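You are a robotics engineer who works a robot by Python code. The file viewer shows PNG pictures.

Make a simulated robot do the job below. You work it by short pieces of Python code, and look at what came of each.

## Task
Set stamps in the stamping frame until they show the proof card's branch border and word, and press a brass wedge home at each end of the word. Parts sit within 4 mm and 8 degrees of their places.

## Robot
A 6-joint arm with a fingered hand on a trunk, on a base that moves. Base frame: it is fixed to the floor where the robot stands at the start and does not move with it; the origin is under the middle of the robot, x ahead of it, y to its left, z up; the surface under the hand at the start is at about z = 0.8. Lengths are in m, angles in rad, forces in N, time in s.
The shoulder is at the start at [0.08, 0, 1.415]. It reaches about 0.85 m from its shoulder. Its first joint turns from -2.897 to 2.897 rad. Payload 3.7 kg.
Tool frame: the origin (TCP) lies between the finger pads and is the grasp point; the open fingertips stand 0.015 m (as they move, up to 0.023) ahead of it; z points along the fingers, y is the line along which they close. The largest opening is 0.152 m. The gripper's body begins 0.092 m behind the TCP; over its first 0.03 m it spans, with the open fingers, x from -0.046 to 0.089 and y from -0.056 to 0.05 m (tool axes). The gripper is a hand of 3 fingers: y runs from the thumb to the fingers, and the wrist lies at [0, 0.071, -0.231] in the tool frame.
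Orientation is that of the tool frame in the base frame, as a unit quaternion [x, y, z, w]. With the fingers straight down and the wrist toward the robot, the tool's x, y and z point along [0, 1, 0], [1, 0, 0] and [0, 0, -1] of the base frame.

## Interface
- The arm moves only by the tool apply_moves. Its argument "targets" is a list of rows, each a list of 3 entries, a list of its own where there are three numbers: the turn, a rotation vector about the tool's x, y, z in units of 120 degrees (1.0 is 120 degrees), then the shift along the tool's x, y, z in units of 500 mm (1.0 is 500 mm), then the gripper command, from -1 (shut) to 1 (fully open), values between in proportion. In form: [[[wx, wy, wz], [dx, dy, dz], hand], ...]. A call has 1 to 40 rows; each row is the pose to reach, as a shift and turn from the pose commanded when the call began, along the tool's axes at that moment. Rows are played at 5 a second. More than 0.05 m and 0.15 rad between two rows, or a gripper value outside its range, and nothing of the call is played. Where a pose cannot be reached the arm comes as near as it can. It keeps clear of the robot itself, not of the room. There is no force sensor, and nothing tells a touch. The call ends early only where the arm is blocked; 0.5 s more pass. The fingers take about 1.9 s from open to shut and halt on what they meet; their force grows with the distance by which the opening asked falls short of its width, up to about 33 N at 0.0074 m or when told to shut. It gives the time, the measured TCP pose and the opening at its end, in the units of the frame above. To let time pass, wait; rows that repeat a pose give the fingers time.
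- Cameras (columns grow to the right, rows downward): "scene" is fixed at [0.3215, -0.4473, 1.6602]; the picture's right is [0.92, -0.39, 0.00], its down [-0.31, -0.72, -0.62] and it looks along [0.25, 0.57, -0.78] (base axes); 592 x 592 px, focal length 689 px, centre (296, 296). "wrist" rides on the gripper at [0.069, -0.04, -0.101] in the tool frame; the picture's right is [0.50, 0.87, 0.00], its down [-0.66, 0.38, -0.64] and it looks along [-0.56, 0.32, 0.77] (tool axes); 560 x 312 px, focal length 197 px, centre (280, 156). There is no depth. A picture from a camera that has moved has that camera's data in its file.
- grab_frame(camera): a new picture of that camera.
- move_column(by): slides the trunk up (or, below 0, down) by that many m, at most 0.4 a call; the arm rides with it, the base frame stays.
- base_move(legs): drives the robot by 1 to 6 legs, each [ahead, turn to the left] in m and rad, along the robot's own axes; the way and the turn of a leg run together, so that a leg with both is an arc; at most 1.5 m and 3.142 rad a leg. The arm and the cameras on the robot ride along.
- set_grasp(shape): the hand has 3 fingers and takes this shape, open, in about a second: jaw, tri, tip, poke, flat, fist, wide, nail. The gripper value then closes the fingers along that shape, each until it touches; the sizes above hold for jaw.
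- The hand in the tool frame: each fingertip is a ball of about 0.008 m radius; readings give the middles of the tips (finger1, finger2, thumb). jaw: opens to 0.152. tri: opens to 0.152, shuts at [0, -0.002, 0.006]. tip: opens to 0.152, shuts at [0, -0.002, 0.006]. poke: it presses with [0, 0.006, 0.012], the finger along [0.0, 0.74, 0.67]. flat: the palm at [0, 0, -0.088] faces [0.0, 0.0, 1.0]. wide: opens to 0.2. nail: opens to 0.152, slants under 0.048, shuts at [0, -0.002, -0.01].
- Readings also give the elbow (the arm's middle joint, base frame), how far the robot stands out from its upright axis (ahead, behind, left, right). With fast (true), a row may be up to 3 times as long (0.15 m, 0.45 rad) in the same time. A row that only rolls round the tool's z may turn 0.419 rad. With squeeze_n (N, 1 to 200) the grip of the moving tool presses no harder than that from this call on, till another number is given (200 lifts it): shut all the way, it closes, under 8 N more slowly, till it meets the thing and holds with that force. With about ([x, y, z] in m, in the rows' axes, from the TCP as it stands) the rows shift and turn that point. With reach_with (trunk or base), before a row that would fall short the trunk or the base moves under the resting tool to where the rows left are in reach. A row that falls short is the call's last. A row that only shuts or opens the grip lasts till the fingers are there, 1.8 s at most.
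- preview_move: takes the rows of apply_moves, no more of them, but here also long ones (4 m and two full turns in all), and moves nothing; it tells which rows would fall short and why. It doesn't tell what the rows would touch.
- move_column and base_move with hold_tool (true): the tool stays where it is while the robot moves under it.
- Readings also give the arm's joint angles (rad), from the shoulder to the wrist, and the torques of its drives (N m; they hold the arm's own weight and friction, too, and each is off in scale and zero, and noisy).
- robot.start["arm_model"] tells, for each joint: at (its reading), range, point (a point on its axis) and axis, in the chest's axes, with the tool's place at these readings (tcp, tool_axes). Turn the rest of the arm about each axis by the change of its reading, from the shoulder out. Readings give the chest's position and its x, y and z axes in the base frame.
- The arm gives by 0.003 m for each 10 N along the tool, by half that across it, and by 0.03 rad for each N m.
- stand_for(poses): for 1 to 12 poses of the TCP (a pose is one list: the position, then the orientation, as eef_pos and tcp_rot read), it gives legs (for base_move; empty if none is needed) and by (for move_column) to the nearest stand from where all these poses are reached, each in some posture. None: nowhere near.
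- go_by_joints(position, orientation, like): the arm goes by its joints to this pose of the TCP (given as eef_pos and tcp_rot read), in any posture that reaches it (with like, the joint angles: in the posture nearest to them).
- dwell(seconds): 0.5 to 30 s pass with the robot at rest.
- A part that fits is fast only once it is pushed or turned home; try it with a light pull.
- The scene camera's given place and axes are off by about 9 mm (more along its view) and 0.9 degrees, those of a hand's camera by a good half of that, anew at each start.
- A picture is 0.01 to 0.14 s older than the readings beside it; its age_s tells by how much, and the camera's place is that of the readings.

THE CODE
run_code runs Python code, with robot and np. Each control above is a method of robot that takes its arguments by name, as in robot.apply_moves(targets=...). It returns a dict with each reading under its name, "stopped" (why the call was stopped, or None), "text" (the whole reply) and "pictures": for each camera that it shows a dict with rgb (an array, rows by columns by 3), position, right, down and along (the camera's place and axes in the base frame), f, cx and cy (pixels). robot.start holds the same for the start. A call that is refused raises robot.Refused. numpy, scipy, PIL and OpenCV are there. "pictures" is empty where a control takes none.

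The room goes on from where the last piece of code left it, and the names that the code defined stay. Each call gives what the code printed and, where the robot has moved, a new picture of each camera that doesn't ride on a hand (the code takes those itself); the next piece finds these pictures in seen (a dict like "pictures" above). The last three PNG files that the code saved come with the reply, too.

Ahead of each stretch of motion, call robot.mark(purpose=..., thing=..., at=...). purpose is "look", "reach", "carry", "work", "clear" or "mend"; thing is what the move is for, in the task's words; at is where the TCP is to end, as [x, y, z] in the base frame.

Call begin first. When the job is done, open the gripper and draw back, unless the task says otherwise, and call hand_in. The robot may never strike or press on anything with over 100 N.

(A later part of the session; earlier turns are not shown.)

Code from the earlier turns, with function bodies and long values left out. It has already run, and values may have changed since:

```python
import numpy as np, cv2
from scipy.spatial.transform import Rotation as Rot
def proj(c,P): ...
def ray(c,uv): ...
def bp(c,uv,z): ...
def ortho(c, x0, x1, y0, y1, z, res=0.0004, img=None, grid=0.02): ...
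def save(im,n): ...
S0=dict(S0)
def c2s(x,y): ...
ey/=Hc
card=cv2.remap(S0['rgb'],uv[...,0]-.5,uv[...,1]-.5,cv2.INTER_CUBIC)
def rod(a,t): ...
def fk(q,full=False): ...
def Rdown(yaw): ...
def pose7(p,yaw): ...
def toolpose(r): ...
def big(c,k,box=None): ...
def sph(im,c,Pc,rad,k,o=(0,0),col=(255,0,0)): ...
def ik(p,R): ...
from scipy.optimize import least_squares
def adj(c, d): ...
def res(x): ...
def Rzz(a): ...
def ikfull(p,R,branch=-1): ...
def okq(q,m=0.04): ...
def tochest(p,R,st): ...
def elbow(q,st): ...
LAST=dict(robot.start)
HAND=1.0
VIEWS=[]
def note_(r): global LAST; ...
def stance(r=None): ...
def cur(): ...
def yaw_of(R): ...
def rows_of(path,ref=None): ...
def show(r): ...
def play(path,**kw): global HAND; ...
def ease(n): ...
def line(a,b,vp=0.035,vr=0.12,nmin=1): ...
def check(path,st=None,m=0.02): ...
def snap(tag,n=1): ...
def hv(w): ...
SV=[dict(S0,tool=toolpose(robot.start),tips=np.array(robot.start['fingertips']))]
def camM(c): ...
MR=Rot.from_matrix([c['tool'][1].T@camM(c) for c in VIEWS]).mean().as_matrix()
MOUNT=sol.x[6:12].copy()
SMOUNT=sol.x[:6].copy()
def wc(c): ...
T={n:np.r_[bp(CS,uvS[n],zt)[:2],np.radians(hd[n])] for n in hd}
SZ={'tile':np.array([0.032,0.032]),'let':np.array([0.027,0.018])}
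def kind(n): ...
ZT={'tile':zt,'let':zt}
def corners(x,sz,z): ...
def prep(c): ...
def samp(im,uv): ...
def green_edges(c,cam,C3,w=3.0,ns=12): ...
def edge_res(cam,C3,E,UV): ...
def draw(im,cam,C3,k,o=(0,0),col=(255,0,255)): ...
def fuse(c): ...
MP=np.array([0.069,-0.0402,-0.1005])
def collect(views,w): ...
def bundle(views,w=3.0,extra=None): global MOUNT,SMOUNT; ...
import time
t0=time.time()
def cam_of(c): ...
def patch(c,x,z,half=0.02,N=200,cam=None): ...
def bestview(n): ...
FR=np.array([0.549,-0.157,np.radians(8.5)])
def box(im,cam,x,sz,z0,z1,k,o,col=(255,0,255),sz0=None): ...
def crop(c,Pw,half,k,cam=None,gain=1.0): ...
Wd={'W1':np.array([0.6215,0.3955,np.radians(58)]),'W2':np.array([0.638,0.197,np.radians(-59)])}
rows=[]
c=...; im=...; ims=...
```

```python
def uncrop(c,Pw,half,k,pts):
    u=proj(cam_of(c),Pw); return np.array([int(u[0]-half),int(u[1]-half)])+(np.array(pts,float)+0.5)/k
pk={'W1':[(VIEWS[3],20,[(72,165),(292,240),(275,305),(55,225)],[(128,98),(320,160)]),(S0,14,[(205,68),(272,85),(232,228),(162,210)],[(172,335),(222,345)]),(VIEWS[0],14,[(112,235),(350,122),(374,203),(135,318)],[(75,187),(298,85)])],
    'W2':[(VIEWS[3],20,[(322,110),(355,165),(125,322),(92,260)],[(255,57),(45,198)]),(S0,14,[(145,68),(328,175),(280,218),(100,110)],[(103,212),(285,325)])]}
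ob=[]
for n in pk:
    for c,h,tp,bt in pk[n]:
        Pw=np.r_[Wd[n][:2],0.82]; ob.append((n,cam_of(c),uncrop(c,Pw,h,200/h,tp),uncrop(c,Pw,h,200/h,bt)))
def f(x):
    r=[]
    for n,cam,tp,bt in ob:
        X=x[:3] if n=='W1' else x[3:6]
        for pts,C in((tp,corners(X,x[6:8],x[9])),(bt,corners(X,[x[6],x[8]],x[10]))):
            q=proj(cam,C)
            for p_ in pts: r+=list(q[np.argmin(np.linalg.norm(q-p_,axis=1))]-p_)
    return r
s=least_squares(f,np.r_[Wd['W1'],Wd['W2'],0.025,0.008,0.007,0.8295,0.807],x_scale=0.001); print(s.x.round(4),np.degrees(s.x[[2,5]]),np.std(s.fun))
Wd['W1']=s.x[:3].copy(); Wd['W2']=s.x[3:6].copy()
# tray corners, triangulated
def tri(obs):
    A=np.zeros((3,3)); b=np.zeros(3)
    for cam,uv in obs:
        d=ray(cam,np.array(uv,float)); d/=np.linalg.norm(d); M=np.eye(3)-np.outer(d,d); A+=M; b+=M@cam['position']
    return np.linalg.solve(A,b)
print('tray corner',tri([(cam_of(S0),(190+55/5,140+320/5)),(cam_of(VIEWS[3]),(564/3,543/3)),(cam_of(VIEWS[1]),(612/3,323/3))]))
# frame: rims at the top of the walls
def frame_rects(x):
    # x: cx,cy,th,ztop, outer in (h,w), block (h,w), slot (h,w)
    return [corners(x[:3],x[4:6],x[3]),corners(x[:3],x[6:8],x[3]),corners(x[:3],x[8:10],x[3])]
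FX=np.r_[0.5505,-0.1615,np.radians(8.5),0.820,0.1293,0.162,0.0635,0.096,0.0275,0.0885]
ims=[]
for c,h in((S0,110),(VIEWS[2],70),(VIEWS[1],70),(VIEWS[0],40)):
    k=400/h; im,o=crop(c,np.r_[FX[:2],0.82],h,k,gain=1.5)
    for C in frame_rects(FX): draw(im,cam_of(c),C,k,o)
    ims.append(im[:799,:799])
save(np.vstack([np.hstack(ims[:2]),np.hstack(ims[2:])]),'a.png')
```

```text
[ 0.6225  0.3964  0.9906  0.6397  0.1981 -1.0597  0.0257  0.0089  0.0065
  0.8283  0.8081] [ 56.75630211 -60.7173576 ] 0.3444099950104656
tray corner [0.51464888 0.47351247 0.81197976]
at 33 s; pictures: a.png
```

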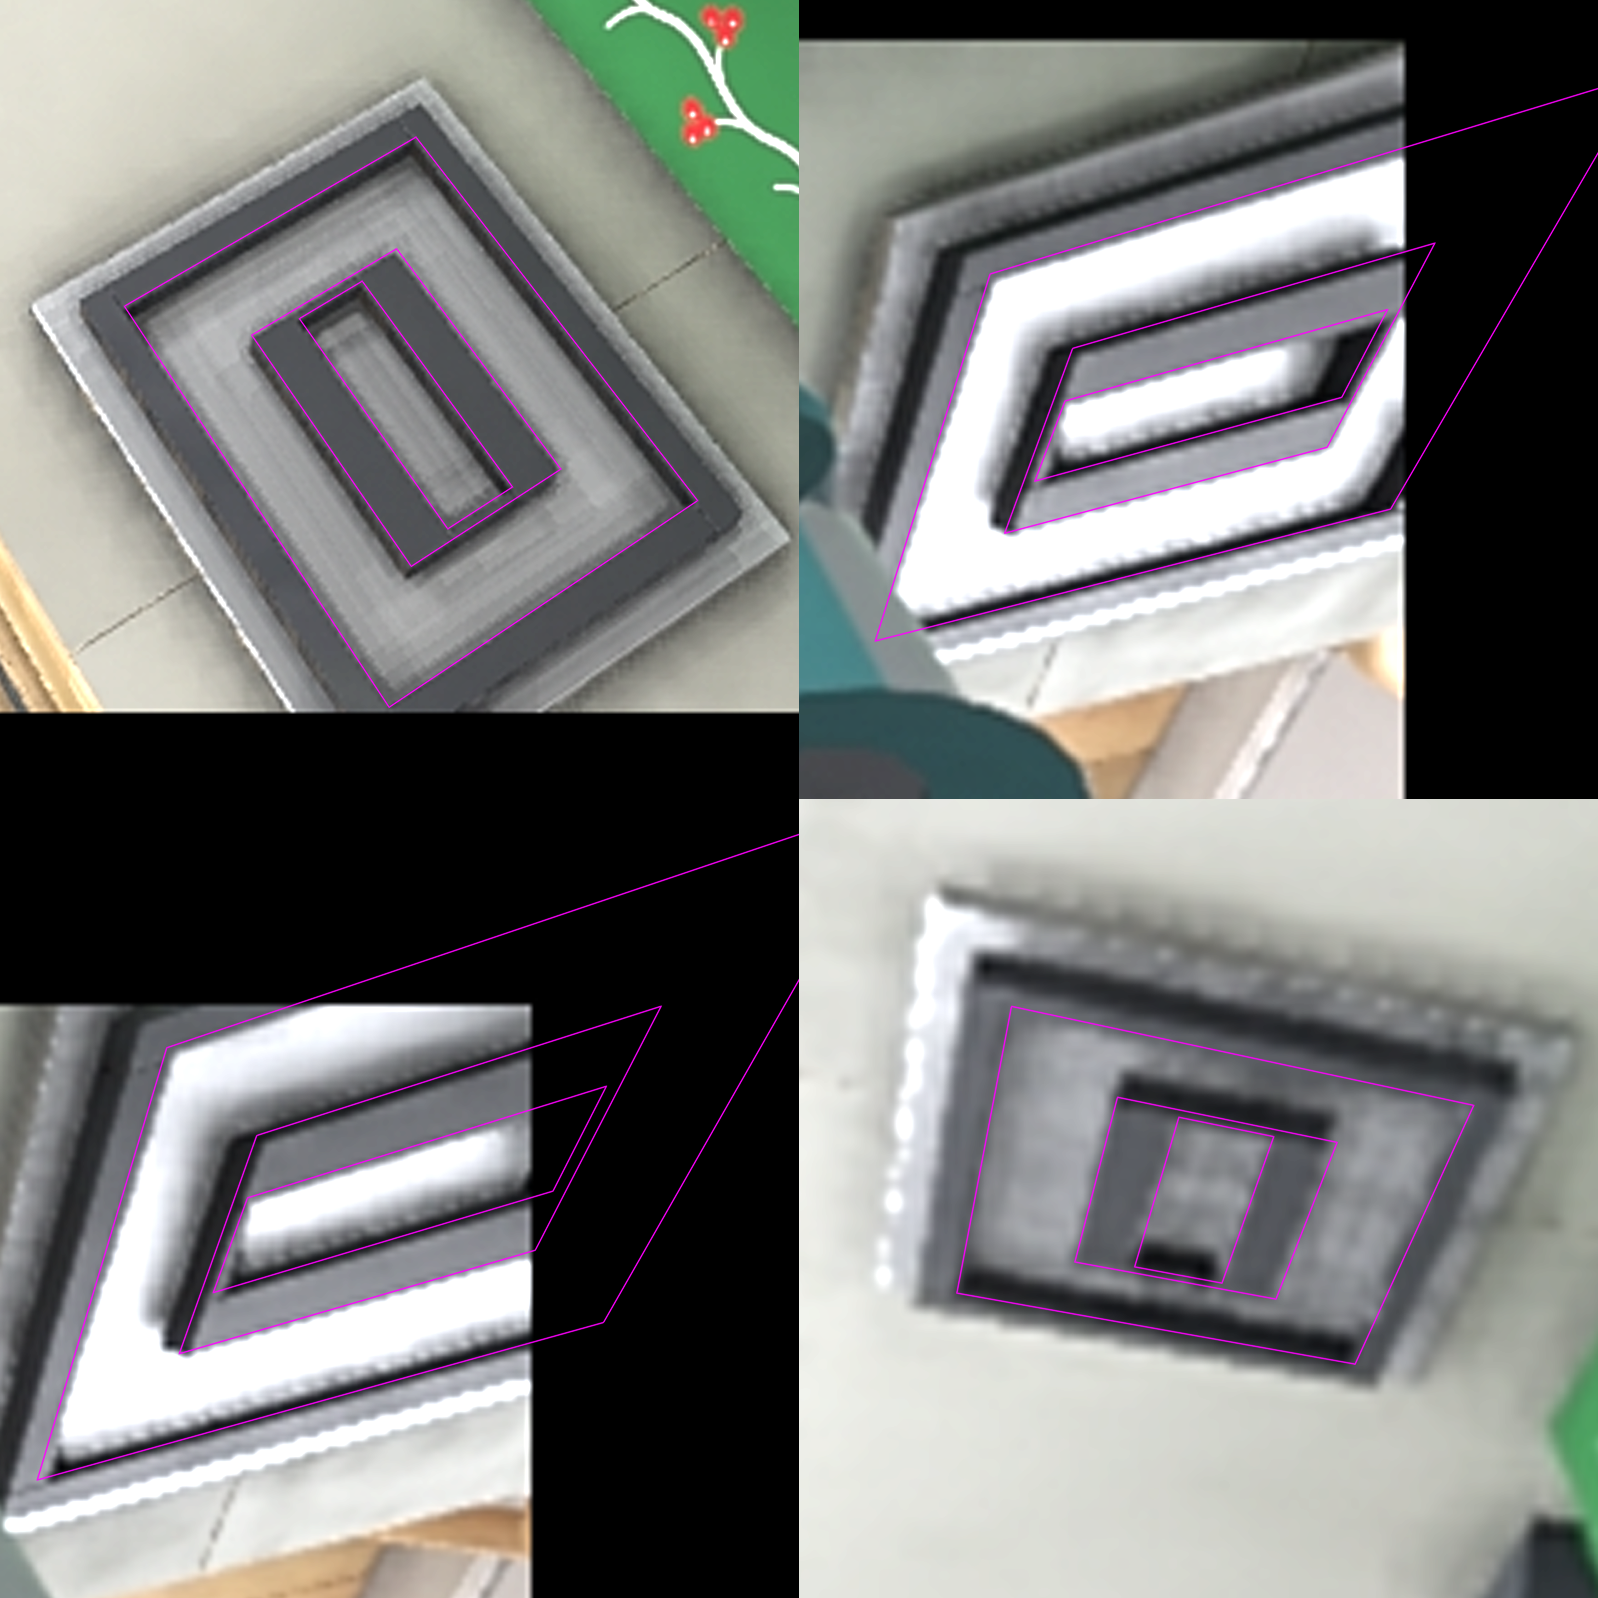

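```python
def fvec(deg): a=np.radians(deg); return np.array([np.cos(a),np.sin(a),0.])
EZ=np.array([0,0,1.])
FD={'f1':np.array([0.866,0.5,0]),'f2':np.array([-0.866,0.5,0]),'th':np.array([0,-1.,0])}   # finger directions, tool frame
IDLE_OFF={'th':180,'f1':60,'f2':-60}
ZB=0.006
def r_of(width): return (width/2+0.008)/0.866
def grasp_R(idle_deg,idle,tilt):
    R=Rdown(np.radians(idle_deg-IDLE_OFF[idle])); d=fvec(idle_deg)
    return rod(np.cross(d,EZ),np.radians(tilt))@R      # raises the idle side
def pinch_pt(idle,width): return -FD[idle]*r_of(width)/2+np.array([0,0,ZB])
def grasp_pose(c,idle_deg,idle,tilt,width):
    R=grasp_R(idle_deg,idle,tilt); return np.asarray(c)-R@pinch_pt(idle,width),R
HEAD={'B1':-90,'B2':90,'B3':-90,'B4':90,'F1':-90,'F2':90,'P1':90,'P4':90,'P2':180,'P3':0,'C1':90,'C2':0,'C3':-90,'C4':-90,'N':0,'O':0,'L':0,'E':180,'W1':0,'W2':0}
def piece(n): return Wd[n] if n[0]=='W' else T[n]
def head(n): return np.degrees(piece(n)[2])+HEAD[n]
PIT=0.0324; LP=0.017
CELL={'TL':(1.5,2,0),'T1':(1.5,1,-90),'T2':(1.5,0,-90),'T3':(1.5,-1,-90),'TR':(1.5,-2,-90),'R1':(.5,-2,180),'R2':(-.5,-2,180),'BR':(-1.5,-2,180),'D3':(-1.5,-1,90),'D2':(-1.5,0,90),'D1':(-1.5,1,90),'BL':(-1.5,2,90),'L2':(-.5,2,0),'L1':(.5,2,0)}
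CELL={k:(a*PIT,b*PIT,h) for k,(a,b,h) in CELL.items()}
CELL.update({'cN':(0,1.5*LP,0),'cO':(0,.5*LP,0),'cE':(0,-.5*LP,0),'cL':(0,-1.5*LP,0),'wL':(0,0.039,0),'wR':(0,-0.039,0)})
def fr2w(a,b):
    th=np.degrees(FX[2]); return FX[:2]+a*fvec(th)[:2]+b*fvec(th+90)[:2]
def cellpose(k): a,b,h=CELL[k]; return fr2w(a,b),np.degrees(FX[2])+h
def width(n): return 0.0257 if n[0]=='W' else 0.026 if n in 'NOEL' else 0.031
ST=stance()
cardP=np.array([0.667,0.066,0.80]); cardX=fvec(-81.4); cardN=np.cross(cardX,ey); cardN*=-np.sign(cardN[0])
def card_clear(P):
    d=P-cardP; u=np.clip(d@cardX,0,0.327); v=np.clip(d@ey,0,0.272); return np.linalg.norm(d-u*cardX-v*ey)
def feas(p,R,zs,m=0.06,lift=0.04):
    st=ST[:3]+(zs,); sg=None
    for dz in (0,lift):
        q=ikfull(*tochest(p+dz*EZ,R,st))
        if not okq(q,m) or q[3]<0.5 or elbow(q,st)[2]<0.90 or q[5]>-0.35: return None
        sg=np.sign(q[6])
    if card_clear(p+R@np.array([0.075,-0.043,-0.11]))<0.04: return None
    return sg
ZS=np.arange(1.14,1.37,0.02)
def options(n,cell,tilts=(0,25),flip=0):
    cp,ch=cellpose(cell); h=head(n)+flip; out=[]
    rels=(90,270) if n[0] in 'WNOEL' else (0,90,180,270) if n[0]=='C' else (0,180)
    for rel in rels:
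        for idle in FD:
            for t in tilts:
                a=grasp_pose(np.r_[piece(n)[:2],0.826],h+rel,idle,t,width(n)); b=grasp_pose(np.r_[cp,0.829],ch+rel,idle,t,width(n))
                fa=[feas(*a,z) for z in ZS]; fb=[feas(*b,z) for z in ZS]
                if any(fa) and any(fb): out.append((rel,idle,t,fa,fb))
    return out
def fs(f): return ''.join('.' if v is None else '+' if v>0 else '-' for v in f)
print('trunk',ZS.round(2))
for n,cs in [('N',['cN']),('O',['cO']),('E',['cE']),('L',['cL']),('B3',['T2']),('B1',['R2']),('B2',['L1']),('B4',['D2']),('F1',['L2','R1']),('F2',['R1','L2']),('P1',['D1']),('P4',['D3']),('P3',['T1']),('P2',['T3'])]:
    for c_ in cs:
        for fl in ((0,180) if n in 'NO' else (0,)):
            print(n,c_,'rot %.0f'%((cellpose(c_)[1]-head(n)-fl+180)%360-180))
            for rel,idle,t,fa,fb in options(n,c_,flip=fl): print('    ',rel,idle,t,fs(fa),fs(fb))
```

```text
trunk [1.14 1.16 1.18 1.2  1.22 1.24 1.26 1.28 1.3  1.32 1.34 1.36]
N cN rot 11
     90 f2 0 ...--------- .+++++++++++
     90 f2 25 ....-------- ......++++++
     270 f1 0 ....++++++++ ....++++++++
     270 f1 25 ...+++++++++ ...+++++++++
N cN rot -169
     90 f1 0 ....++++++++ .........---
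     270 th 0 ........++++ ------------
     270 th 25 ....++++++++ ...---------
O cO rot 25
     90 f2 0 .....------- .+++++++++++
     90 f2 25 ....-------- ....+++++++.
O cO rot -155
     270 th 0 ..++++++++++ ------------
     270 th 25 ....++++++++ ...---------
E cE rot 178
     90 f1 0 ++++++++++++ .......--...
     270 th 0 ...+........ ------------
L cL rot 28
     90 f2 0 ....-------- ++++++++++++
     90 f2 25 ....-------- +++++++.....
     270 f1 25 ...++....... .+++++++++++
B3 T2 rot 2
     0 f1 0 .+++++++++++ ++++++++....
     0 f1 25 ++++++++++++ ++++++++++++
     0 th 0 ........---- ------------
     180 f2 0 ------------ ++++++++++++
     180 f2 25 .----------- ...++++.....
B1 R2 rot -46
     180 f2 25 -------..... ------------
     180 th 0 +........... ++++++++++..
     180 th 25 ++++++++++.. +++++++++++.
B2 L1 rot -73
     0 f2 0 ------------ .....-------
     0 f2 25 ------------ ...---------
     0 th 0 ...++++++++. ++++++++++++
     0 th 25 +++++++++... ....++++++++
     180 f1 0 ++++++++++++ ..----------
     180 f1 25 ++++++++++++ .......-----
B4 D2 rot -12
     0 f2 25 ..----...... ...+++++++++
     180 f1 0 ...+++++++++ ......++++++
     180 f1 25 ...+++++++++ ....++++++++
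     180 th 0 .....------- ------------
     180 th 25 ...--------- ....--------
F1 L2 rot 52
     0 th 0 ---......... .+++++++++++
     0 th 25 -------..... ....++++++++
F1 R1 rot -128
F2 R1 rot 68
     180 th 0 ---------... ++++++++....
     180 th 25 --------.... ++++++++++..
F2 L2 rot -112
     0 f2 0 ------------ ......------
     0 f2 25 --------.... ....--------
     180 f1 0 ++++++++++++ ......------
     180 f1 25 ++++++++++++ .........---
P1 D1 rot 21
     0 f2 0 -----------. ...+++++++++
     0 f2 25 ------------ .....+++++++
     180 f1 0 ........---- .......+++++
     180 f1 25 ........--.. .....+++++++
P4 D3 rot 32
     0 f2 0 ......------ ++++++++++++
     0 f2 25 ....-------- +++++++++...
P3 T1 rot -84
     0 f1 25 .........+++ .+++++++++++
     180 f2 0 ...+++++++++ .....+++++++
     180 f2 25 ....+++++... .......+++..
P2 T3 rot 94
     0 f1 0 .....------- +++.........
     180 f2 25 ...........- ++..........
at 33 s; pictures: none, as the robot has not moved
```

```python
def opening_for(width,gap): return 2*((width/2+gap+0.008)/0.866-0.008)
gp,gR=grasp_pose(np.r_[T['N'][:2],0.826],head('N')+270,'f1',25,0.026+0.008)
tgt=(gp+[0,0,0.035],gR,hv(opening_for(0.026,0.004)))
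path=line((*cur(),HAND),tgt,nmin=9)
bad,qs=check(path); print(len(path),bad,qs[-1].round(2),elbow(qs[-1],stance()).round(3),tgt[0])
print(robot.preview_move(targets=rows_of(path))['text'])
robot.mark(purpose='reach',thing='stamp N',at=list(map(float,gp)))
if not bad:
    r=play(path); c=fuse(snap('N hover',3)); save(big(c,3),'a.png')
```

```text
9 [] [-0.19  0.42  0.    1.92 -0.25 -1.79  2.75] [0.31  0.246 0.939] [0.56820595 0.25150677 0.87253786]
every row is in reach
fingertips at the last pose, as now bent (base frame): [[0.564, 0.173, 0.901], [0.496, 0.29, 0.848], [0.641, 0.284, 0.848]]
t 35.3 stopped None pos [0.5661 0.2506 0.8711] yaw -154.92 z [-0.022 -0.42  -0.907] w 0.045 tips [[0.026, 0.0155, 0.0064], [-0.0263, 0.0147, 0.0047], [-0.0002, -0.0318, 0.0061]] q [-0.185, 0.415, 0.0, 1.927, -0.251, -1.796, 2.752] chest [0.0702, 0.1737, 1.2365]
at 35 s; pictures: scene, a.png
```

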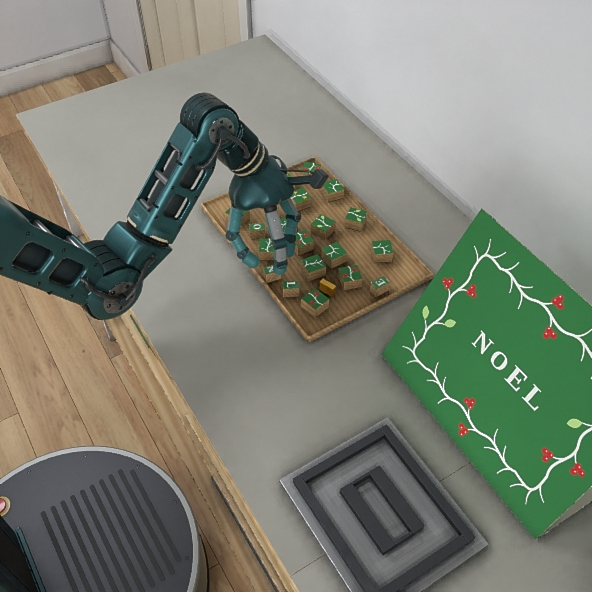

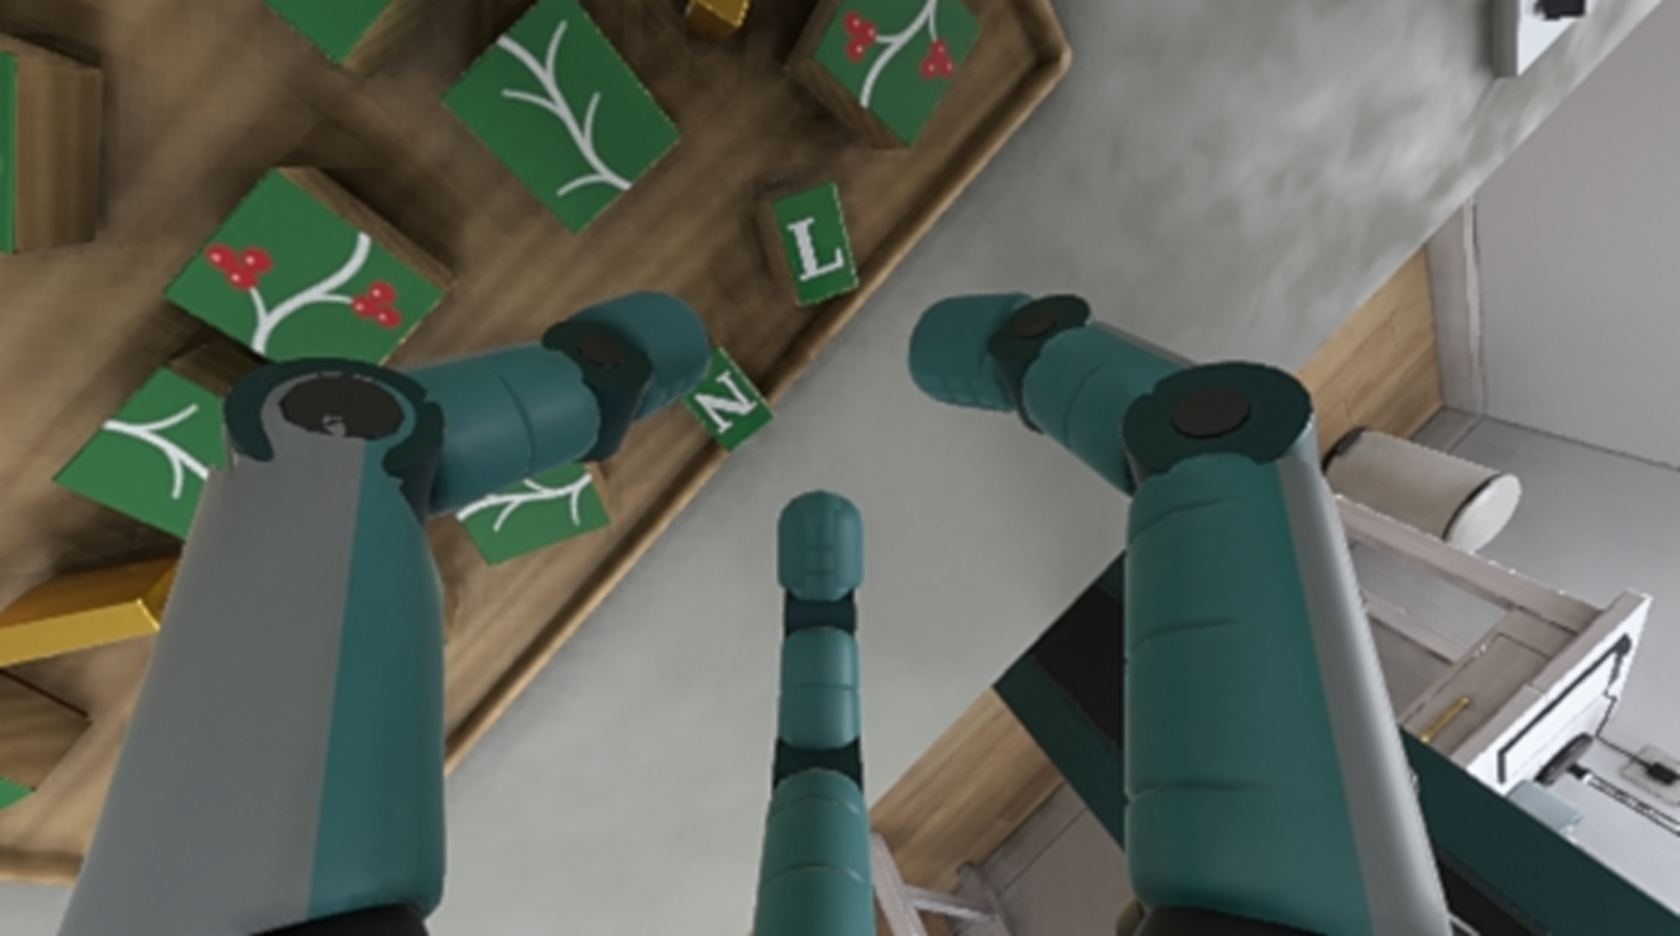

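```python
SV.append(dict(seen['scene'],tool=cur(),tips=np.array(LAST['fingertips'])))
g=robot.grab_frame(camera='wrist'); print(g.keys(), g['pictures']['wrist']['position'], VIEWS[-1]['position'], cur()[0]+cur()[1]@MP)
for w in (8,3,2): bundle(VIEWS+[S0],w)
for c in VIEWS: print(c['d'].round(4))
c=VIEWS[-1]; im=big(c,3); cam=wc(c)
for n in T: draw(im,cam,corners(T[n],SZ[kind(n)],ZT[kind(n)]),3)
P,R=c['tool']
for t in c['tips']: sph(im,cam,P+R@t,0.008,3)
save(im[:700,200:1400],'a.png')
k=12; im,o=crop(SV[-1],P+R@np.array([0,0,-0.02]),45,k,cam=adj(SV[-1],SMOUNT),gain=1.3)
for t in c['tips']: sph(im,adj(SV[-1],SMOUNT),P+R@t,0.008,k,o)
save(im,'b.png')
save(np.hstack([cv2.resize(card[470:620,380:530],(500,500),interpolation=cv2.INTER_CUBIC),patch(c,T['N'],ZT['let'],0.012,500),patch(c,T['L'],ZT['let'],0.012,500)]),'c.png')
```

```text
dict_keys(['stopped', 'text', 'taken', 'pictures']) [0.6345 0.2538 0.9785] [0.63526451 0.2537978  0.97859826] [0.63602901 0.2537956  0.97869652]
n 2669 rms 0.438 mount [0.0037 0.0017 0.0056 0.0006 0.0076 0.0024] sd [0.0009 0.0009 0.0013 0.0013 0.0031 0.0037] sz [0.0312 0.026  0.0164] z [0.8281 0.8279] 0.0016 bias [-0.    0.02]
n 2724 rms 0.352 mount [0.0035 0.0016 0.0057 0.0005 0.008  0.0022] sd [0.0008 0.0009 0.0013 0.0012 0.0029 0.0035] sz [0.0312 0.0259 0.0164] z [0.828  0.8278] 0.0016 bias [-0.01  0.02]
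n 2726 rms 0.352 mount [0.0036 0.0017 0.0056 0.0007 0.0079 0.0024] sd [0.0008 0.0009 0.0013 0.0012 0.0029 0.0035] sz [0.0312 0.0259 0.0164] z [0.8281 0.8279] 0.0016 bias [-0.01  0.01]
[ 0.0001 -0.0001  0.      0.0001  0.0008  0.0006]
[-0.      0.0002 -0.0001 -0.001  -0.0005 -0.0006]
[ 0.0002 -0.0001 -0.0001  0.0009 -0.0003  0.0009]
[-0.      0.0002  0.0004 -0.001  -0.0002  0.0001]
[-0.0002 -0.0002 -0.0003  0.001   0.0004 -0.001 ]
at 35 s; pictures: a.png, b.png, c.png
```

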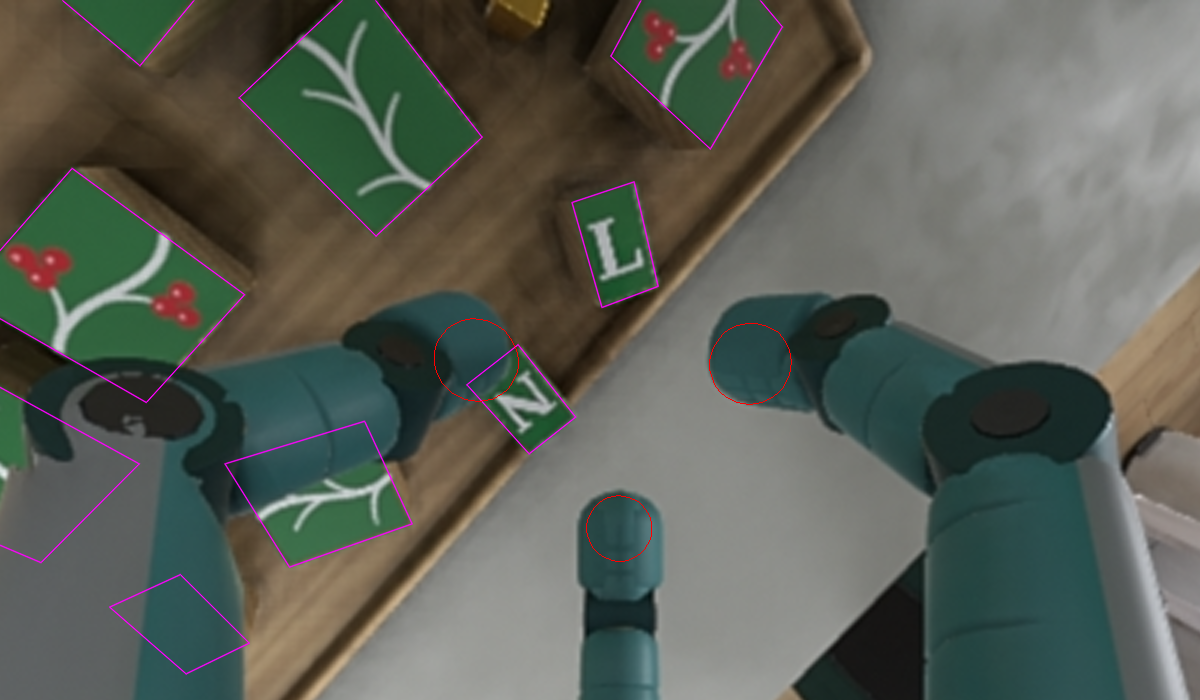

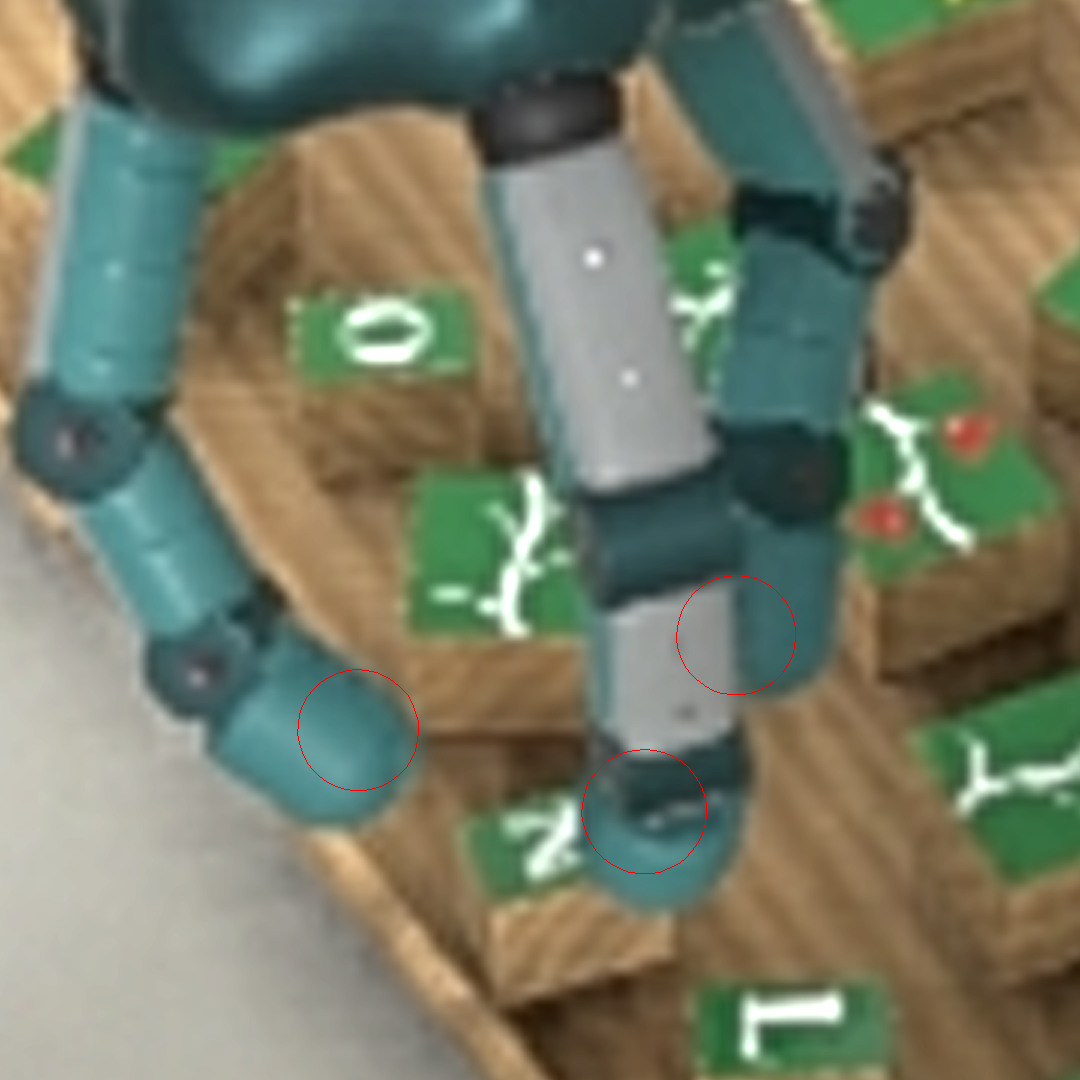

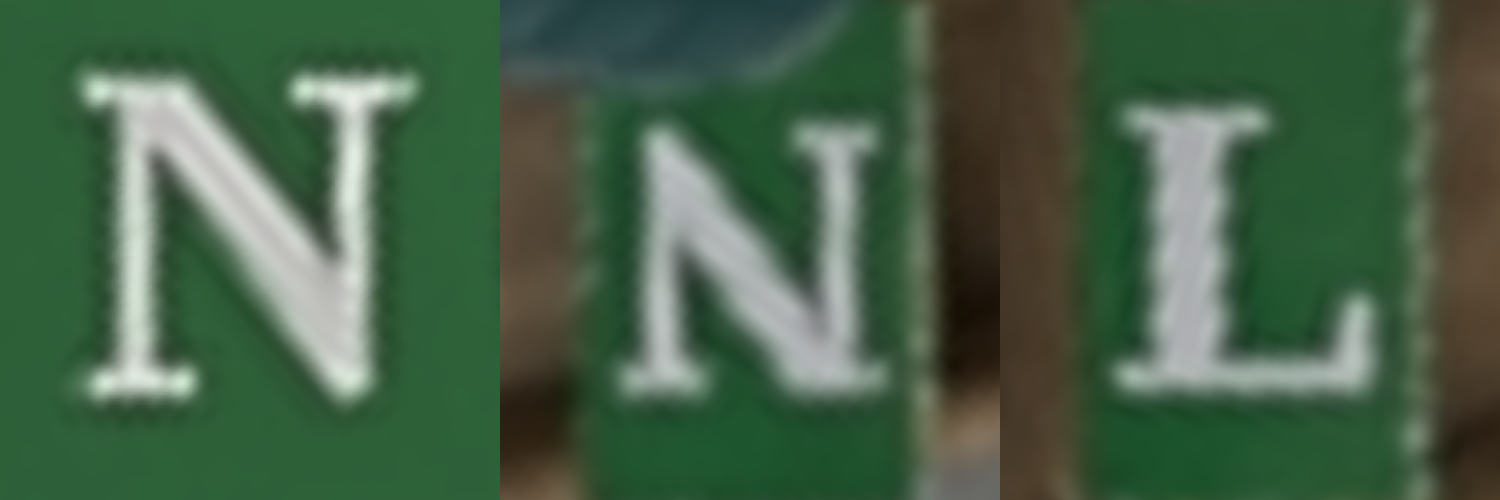

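```python
HEAD['N']=180
dz=ZT['tile']-0.8295; FX[3]+=dz
for n,cs in [('N',['cN']),('E',['cE']),('L',['cL']),('P2',['T1','T3','D1']),('P1',['T3']),('P4',['T3'])]:
    for c_ in cs:
        print(n,c_,'rot %.0f'%((cellpose(c_)[1]-head(n)+180)%360-180))
        for rel,idle,t,fa,fb in options(n,c_,tilts=(0,10,20,25,30)): print('    ',rel,idle,t,fs(fa),fs(fb))
for n in ('C1','C2','C3','C4','W1','W2'):
    for c_ in (('TL','TR','BR','BL') if n[0]=='C' else ('wL','wR')):
        for fl in ((0,180) if n[0]=='W' else (0,)):
            print(n,c_,fl,'rot %.0f'%((cellpose(c_)[1]-head(n)-fl+180)%360-180), ' | '.join('%d %s %d %s %s'%(rel,idle,t,fs(fa),fs(fb)) for rel,idle,t,fa,fb in options(n,c_,flip=fl,tilts=(25,) if n[0]=='W' else (0,25))))
```

```text
N cN rot -169
     90 f1 0 ....++++++++ .........---
     270 th 0 ........++++ ------------
     270 th 10 .......+++++ .-----------
     270 th 20 .....+++++++ ...---------
     270 th 25 ....++++++++ ...---------
     270 th 30 ...+++++++++ ....--------
E cE rot 178
     90 f1 0 ++++++++++++ .......--...
     270 th 0 ...+........ ------------
L cL rot 28
     90 f2 0 ....-------- ++++++++++++
     90 f2 10 ....-------- ++++++++++++
     90 f2 20 ....-------- .+++++++++..
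     90 f2 25 ....-------- +++++++.....
     90 f2 30 ....-------- ++++........
     270 f1 25 ...+........ .+++++++++++
     270 f1 30 ...++....... .+++++++++++
P2 T1 rot 94
     0 f1 0 .....------- .+++++++++..
     0 f1 10 ......------ .+++++++++++
     0 f1 20 .....---.... .+++++++++++
     180 f2 20 ...........- .......+++++
     180 f2 25 ...........- .......+++..
     180 f2 30 ..........-- ......++....
P2 T3 rot 94
     0 f1 0 .....------- +++.........
     0 f1 10 ......------ +++++++++...
     0 f1 20 .....---.... ++++++++++++
     180 f2 20 ...........- ++++++......
     180 f2 25 ...........- ++..........
P2 D1 rot -86
     0 f1 0 .....------- ...........-
     0 f1 10 ......------ ...........-
     0 f2 0 .+++++++++++ ...+++++++++
     0 f2 10 ..++++++++++ ...+++++++++
     0 f2 20 ..+++++++++. .....+++++++
     0 f2 25 ..+++++++... .....+++++++
     0 f2 30 .+++++...... ......++++++
     180 f1 0 ........+... .......+++++
     180 f1 10 ........++++ ......++++++
     180 f1 20 .......+++++ .....+++++++
     180 f1 25 .......+++++ .....+++++++
     180 f1 30 ......++++++ ....++++++++
     180 th 0 ...--------- .-----------
     180 th 10 ...--------- ...---------
     180 th 20 ....-------- ....--------
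     180 th 25 ....-------- ....--------
     180 th 30 .....------- .....-------
P1 T3 rot -159
     0 th 0 ++++++++++++ ---------...
     0 th 10 ++++++++++++ -----------.
     0 th 20 .+++++++++++ ------------
     0 th 25 ..++++++++++ ------------
     0 th 30 ..++++++++++ .-----------
P4 T3 rot -147
     0 th 0 ..++++++++++ ---------...
     0 th 10 ...+++++++++ -----------.
     0 th 20 ....++++++++ ------------
     0 th 25 ....++++++++ ------------
     0 th 30 .....+++++++ .-----------
C1 TL 0 rot -80 0 f2 25 --------.... ...--------- | 90 f2 0 ++++++...... ...........+ | 180 f1 0 ......++.... .----------- | 270 f1 25 +++++++..... ..++++++++++ | 270 th 0 ----........ ------------ | 270 th 25 -----------. ..----------
C1 TR 0 rot -170 
C1 BR 0 rot 100 
C1 BL 0 rot 10 0 f2 25 --------.... ........++++ | 180 f1 0 ......++.... .......+++++ | 270 th 0 ----........ ...+++++++++ | 270 th 25 -----------. ....++++++++
C2 TL 0 rot 26 0 th 0 --------.... ++++++++++++ | 0 th 25 .----------- ...+++++++++ | 90 f2 0 ------...... ...........+ | 90 f2 25 -----------. .........+++ | 180 f1 0 --.......... .----------- | 180 f2 0 ++++++++++.. .........++. | 270 f1 0 ........++.. ..++++++++++
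C2 TR 0 rot -64 0 f1 25 ++++++++++.. +++++++++++. | 0 th 0 --------.... -------..... | 0 th 25 .----------- -----------. | 90 f2 25 -----------. -----------. | 90 th 0 ++.......... +++++....... | 90 th 25 ++++........ +++++++++... | 180 f2 0 ++++++++++.. +++++++++++. | 270 f1 0 ........++.. .........--.
C2 BR 0 rot -154 90 th 0 ++.......... ------------ | 90 th 25 ++++........ ..---------- | 180 f2 0 ++++++++++.. -----------. | 270 f1 0 ........++.. .....----...
C2 BL 0 rot 116 180 f1 0 --.......... .......+++++
C3 TL 0 rot 91 0 th 0 .....-----.. ++++++++++++ | 0 th 25 ...---...... ...+++++++++ | 90 f2 25 ........---- .........+++ | 180 f2 0 ------------ .........++. | 270 f1 0 ------------ ..++++++++++ | 270 f1 25 -........... ..++++++++++
C3 TR 0 rot 1 0 f1 25 ++++++++++++ +++++++++++. | 0 th 0 .....-----.. -------..... | 0 th 25 ...---...... -----------. | 90 f2 25 ........---- -----------. | 180 f2 0 ------------ +++++++++++. | 270 f1 0 ------------ .........--.
C3 BR 0 rot -89 90 f1 25 ........++++ ..++++++++++ | 180 f2 0 ------------ -----------. | 180 f2 25 ------------ ------------ | 180 th 0 .....+++++.. +++++++++++. | 180 th 25 ..++++...... ++++++++++++ | 270 f1 0 ------------ .....----... | 270 f2 0 ++++++++++++ ++++++++++++ | 270 f2 25 ++.......... ++++++......
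C3 BL 0 rot -179 90 f1 25 ........++++ ...........- | 180 th 0 .....+++++.. ..---------- | 180 th 25 ..++++...... .....------- | 270 f2 0 ++++++++++++ ......------ | 270 f2 25 ++.......... ....--------
C4 TL 0 rot 67 0 th 0 ........---- ++++++++++++ | 0 th 25 ......------ ...+++++++++ | 90 f2 0 ...........- ...........+ | 90 f2 25 ..........-- .........+++ | 180 f2 0 ..---------- .........++. | 270 f1 0 ....-------- ..++++++++++ | 270 f1 25 ......-----. ..++++++++++
C4 TR 0 rot -23 0 f1 25 ..++++++++++ +++++++++++. | 0 th 0 ........---- -------..... | 0 th 25 ......------ -----------. | 90 f2 25 ..........-- -----------. | 180 f2 0 ..---------- +++++++++++. | 270 f1 0 ....-------- .........--.
C4 BR 0 rot -113 90 f1 25 ...........+ ..++++++++++ | 180 f2 0 ..---------- -----------. | 180 f2 25 ..---------- ------------ | 180 th 0 .........+++ +++++++++++. | 180 th 25 .........++. ++++++++++++ | 270 f1 0 ....-------- .....----... | 270 f2 0 ....++++++++ ++++++++++++ | 270 f2 25 .......+++.. ++++++......
C4 BL 0 rot 157 90 f1 25 ...........+ ...........- | 180 th 0 .........+++ ..---------- | 180 th 25 .........++. .....------- | 270 f2 0 ....++++++++ ......------ | 270 f2 25 .......+++.. ....--------
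W1 wL 0 rot -48 270 f1 25 .+++++++++++ ...+++++++++ | 270 th 25 ..---------- ...---------
W1 wL 180 rot 132 
W1 wR 0 rot -48 270 f1 25 .+++++++++++ ++++++++++++ | 270 th 25 ..---------- ..----------
W1 wR 180 rot 132 
W2 wL 0 rot 69 90 f2 25 .....------- .......+++++ | 270 f1 25 ..---------- ...+++++++++
W2 wL 180 rot -111 270 th 25 ....++++++++ ...---------
W2 wR 0 rot 69 90 f2 25 .....------- ++++++...... | 270 f1 25 ..---------- ++++++++++++
W2 wR 180 rot -111 270 th 25 ....++++++++ ..----------
at 35 s; pictures: none, as the robot has not moved
```

```python
def mount_true(): return MP+MR@MOUNT[:3], MR@Rot.from_rotvec(MOUNT[3:]).as_matrix()
def true_tool(c):
    cam=wc(c); mp,mr=mount_true(); R=np.stack([cam['right'],cam['down'],cam['along']],1)@mr.T
    return cam['position']-R@mp,R
def rob(e): return np.sign(e)*np.sqrt(np.log1p(e*e*2)/2)
INTRAY=set(T)
def localize(c,ws=(5,2.5),frame=False):
    c.setdefault('d',np.zeros(6)); c['gone']=set(T)-INTRAY
    for w in ws:
        cam=wc(c); obs=[]
        for n in INTRAY:
            C=corners(T[n],SZ[kind(n)],ZT[kind(n)]); e=green_edges(c,cam,C,w)
            if len(e)>=4: obs.append((C,np.array([a for a,_ in e]),np.array([b for _,b in e])))
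        def f(d):
            cam=adj(c,MOUNT+d)
            return np.concatenate([rob(edge_res(cam,C,E,UV)/0.4) for C,E,UV in obs]+[d[:3]/0.0006,d[3:]/0.002])
        s=least_squares(f,c['d'],x_scale=0.001); c['d']=s.x
    print('localize n',len(s.fun),'rms %.2f'%np.sqrt(np.mean(s.fun**2)),'d',c['d'].round(4))
    return true_tool(c)
def overlay(c,k=3,box_=None,extra=()):
    im=big(c,k); cam=wc(c)
    for n in INTRAY: draw(im,cam,corners(T[n],SZ[kind(n)],ZT[kind(n)]),k)
    for C in frame_rects(FX): draw(im,cam,C,k)
    for C in extra: draw(im,cam,C,k,col=(255,255,0))
    P,R=true_tool(c)
    for t in c['tips']: sph(im,cam,P+R@t,0.008,k)
    if box_: im=im[box_[1]*k:box_[3]*k,box_[0]*k:box_[2]*k]
    return im
G=dict(n='N',rel=270,idle='th',tilt=28)
gp,gR=grasp_pose(np.r_[T['N'][:2],ZT['let']-0.004],head('N')+270,'th',28,0.026+0.008)
tgt=(gp+[0,0,0.024],gR,HAND)
path=line((*cur(),HAND),tgt,vr=0.14)
bad,qs=check(path); print(len(path),bad,qs[-1].round(2),elbow(qs[-1],stance()).round(3),tgt[0])
print('lowest tip',min((p+R@np.array(t))[2] for p,R,h in path for t in LAST['fingertips']))
print(robot.preview_move(targets=rows_of(path))['text'])
robot.mark(purpose='reach',thing='stamp N',at=list(map(float,gp)))
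if not bad:
    r=play(path); c=fuse(snap('N hover2',3)); P,R=localize(c); print('true',P.round(4),'err',(P-tgt[0]).round(4),Rot.from_matrix(R@gR.T).as_rotvec().round(4)); save(overlay(c),'a.png')
```

```text
13 [] [ 0.37  0.43  0.    1.62  1.29 -1.88  1.97] [0.319 0.152 0.94 ] [0.56886219 0.27208264 0.85992569]
lowest tip 0.846998013167011
every row is in reach
fingertips at the last pose, as now bent (base frame): [[0.595, 0.262, 0.848], [0.543, 0.264, 0.848], [0.571, 0.304, 0.87]]
t 38.5 stopped None pos [0.571  0.274  0.8607] yaw -92.24 z [ 0.019  0.469 -0.883] w 0.042 tips [[0.0247, 0.0148, 0.0063], [-0.0253, 0.0141, 0.0065], [0.0003, -0.0287, 0.0054]] q [0.367, 0.428, 0.0, 1.628, 1.293, -1.881, 1.977] chest [0.0704, 0.1736, 1.2365]
localize n 248 rms 0.47 d [ 0.0007 -0.0001  0.0007 -0.003  -0.0007 -0.0006]
true [0.5701 0.2732 0.86  ] err [0.0012 0.0011 0.0001] [-0.0001  0.0012  0.0015]
at 38 s; pictures: scene, a.png
```

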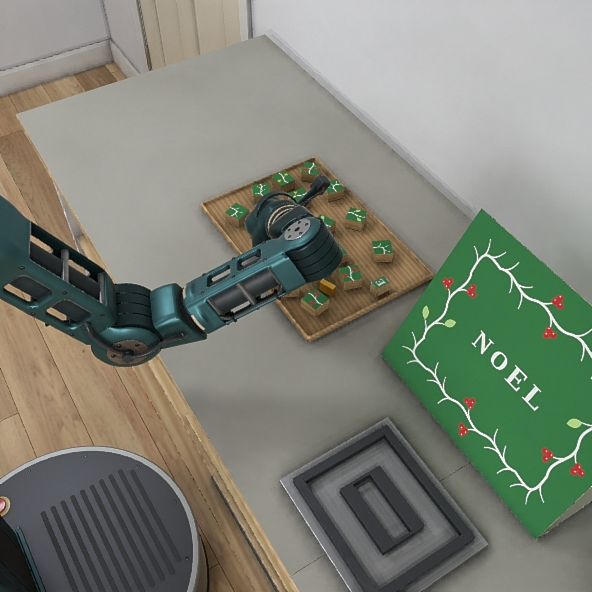

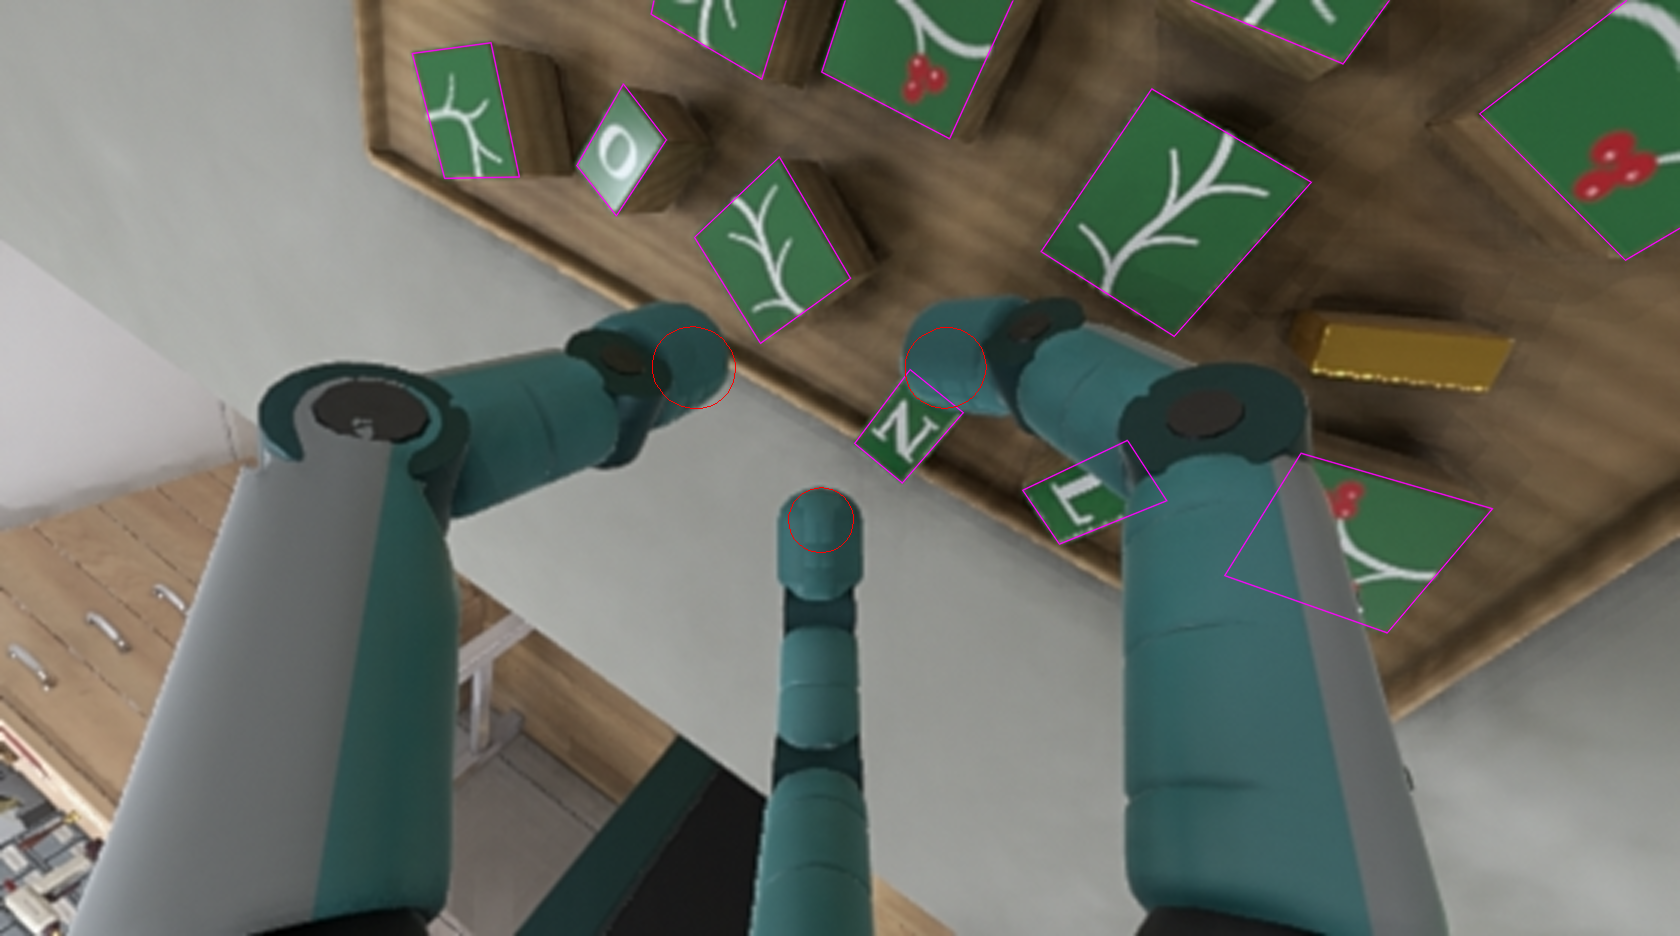

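```python
zt0=ZT['tile']
for w in (3,2): bundle(VIEWS+[S0],w)
FX[3]+=ZT['tile']-zt0
for c in VIEWS: print(c['d'].round(4))
P,R=true_tool(VIEWS[-1])
gp,gR=grasp_pose(np.r_[T['N'][:2],ZT['let']-0.004],head('N')+270,'th',28,0.026)
print('true',P.round(4),'goal',gp.round(4))
def play(path,ref=None,**kw):
    global HAND
    r=note_(robot.apply_moves(targets=rows_of(path,ref),**kw)); HAND=path[-1][2]; show(r); return r
path=line((P,R,HAND),(gp,gR,HAND),vp=0.010)
hg=hv(opening_for(0.026,0)-0.003)
path+=[(gp,gR,HAND),(gp,gR,hg),(gp,gR,hg)]
r=play(path,ref=(P,R)); print(r['joint torques'])
c=fuse(snap('N grip',3)); INTRAY.discard('N'); P,R=localize(c); print('true',P.round(4),'err',(P-gp).round(4),Rot.from_matrix(R@gR.T).as_rotvec().round(4))
save(overlay(c,5,(150,60,400,220),extra=[corners(T['N'],SZ['let'],ZT['let'])]),'a.png')
```

```text
n 2964 rms 0.357 mount [ 0.0043  0.0019  0.0053 -0.0004  0.0049  0.0056] sd [0.0004 0.0004 0.0008 0.0011 0.0017 0.0025] sz [0.0311 0.0258 0.0163] z [0.8292 0.8289] 0.0008 bias [-0.03 -0.01]
n 2978 rms 0.359 mount [ 0.0044  0.0019  0.0053 -0.0004  0.0048  0.0058] sd [0.0004 0.0004 0.0008 0.001  0.0017 0.0024] sz [0.0311 0.0258 0.0163] z [0.8292 0.8289] 0.0008 bias [-0.03 -0.01]
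[ 0.0001 -0.0001  0.      0.0005  0.0009  0.0009]
[-0.0001  0.0001 -0.0001 -0.0004 -0.0006 -0.0007]
[ 0.0002 -0.0002 -0.0001  0.0014 -0.      0.0011]
[ 0.0001  0.0002  0.0003 -0.0008 -0.0001  0.0002]
[-0.0002 -0.0002 -0.0004  0.0008  0.0003 -0.0008]
[-0.0001  0.0001  0.0003 -0.0015 -0.0004 -0.0004]
true [0.5699 0.2737 0.8607] goal [0.5688 0.2699 0.8359]
t 40.6 stopped None pos [0.5691 0.2704 0.8361] yaw -92.24 z [ 0.019  0.469 -0.883] w 0.0292 tips [[0.021, 0.0126, 0.0071], [-0.021, 0.0121, 0.0073], [0.0002, -0.0221, 0.0057]] q [0.374, 0.405, 0.0, 1.569, 1.269, -1.864, 1.894] chest [0.0704, 0.1736, 1.2365]
[-0.11, 11.08, -0.61, 4.14, 0.88, 0.29, -0.19]
localize n 178 rms 0.42 d [-0.0004 -0.0001  0.0008 -0.0002 -0.0009  0.0013]
true [0.569  0.2704 0.8358] err [ 0.0002  0.0005 -0.0001] [-0.0001 -0.0005  0.0037]
at 41 s; pictures: scene, a.png
```

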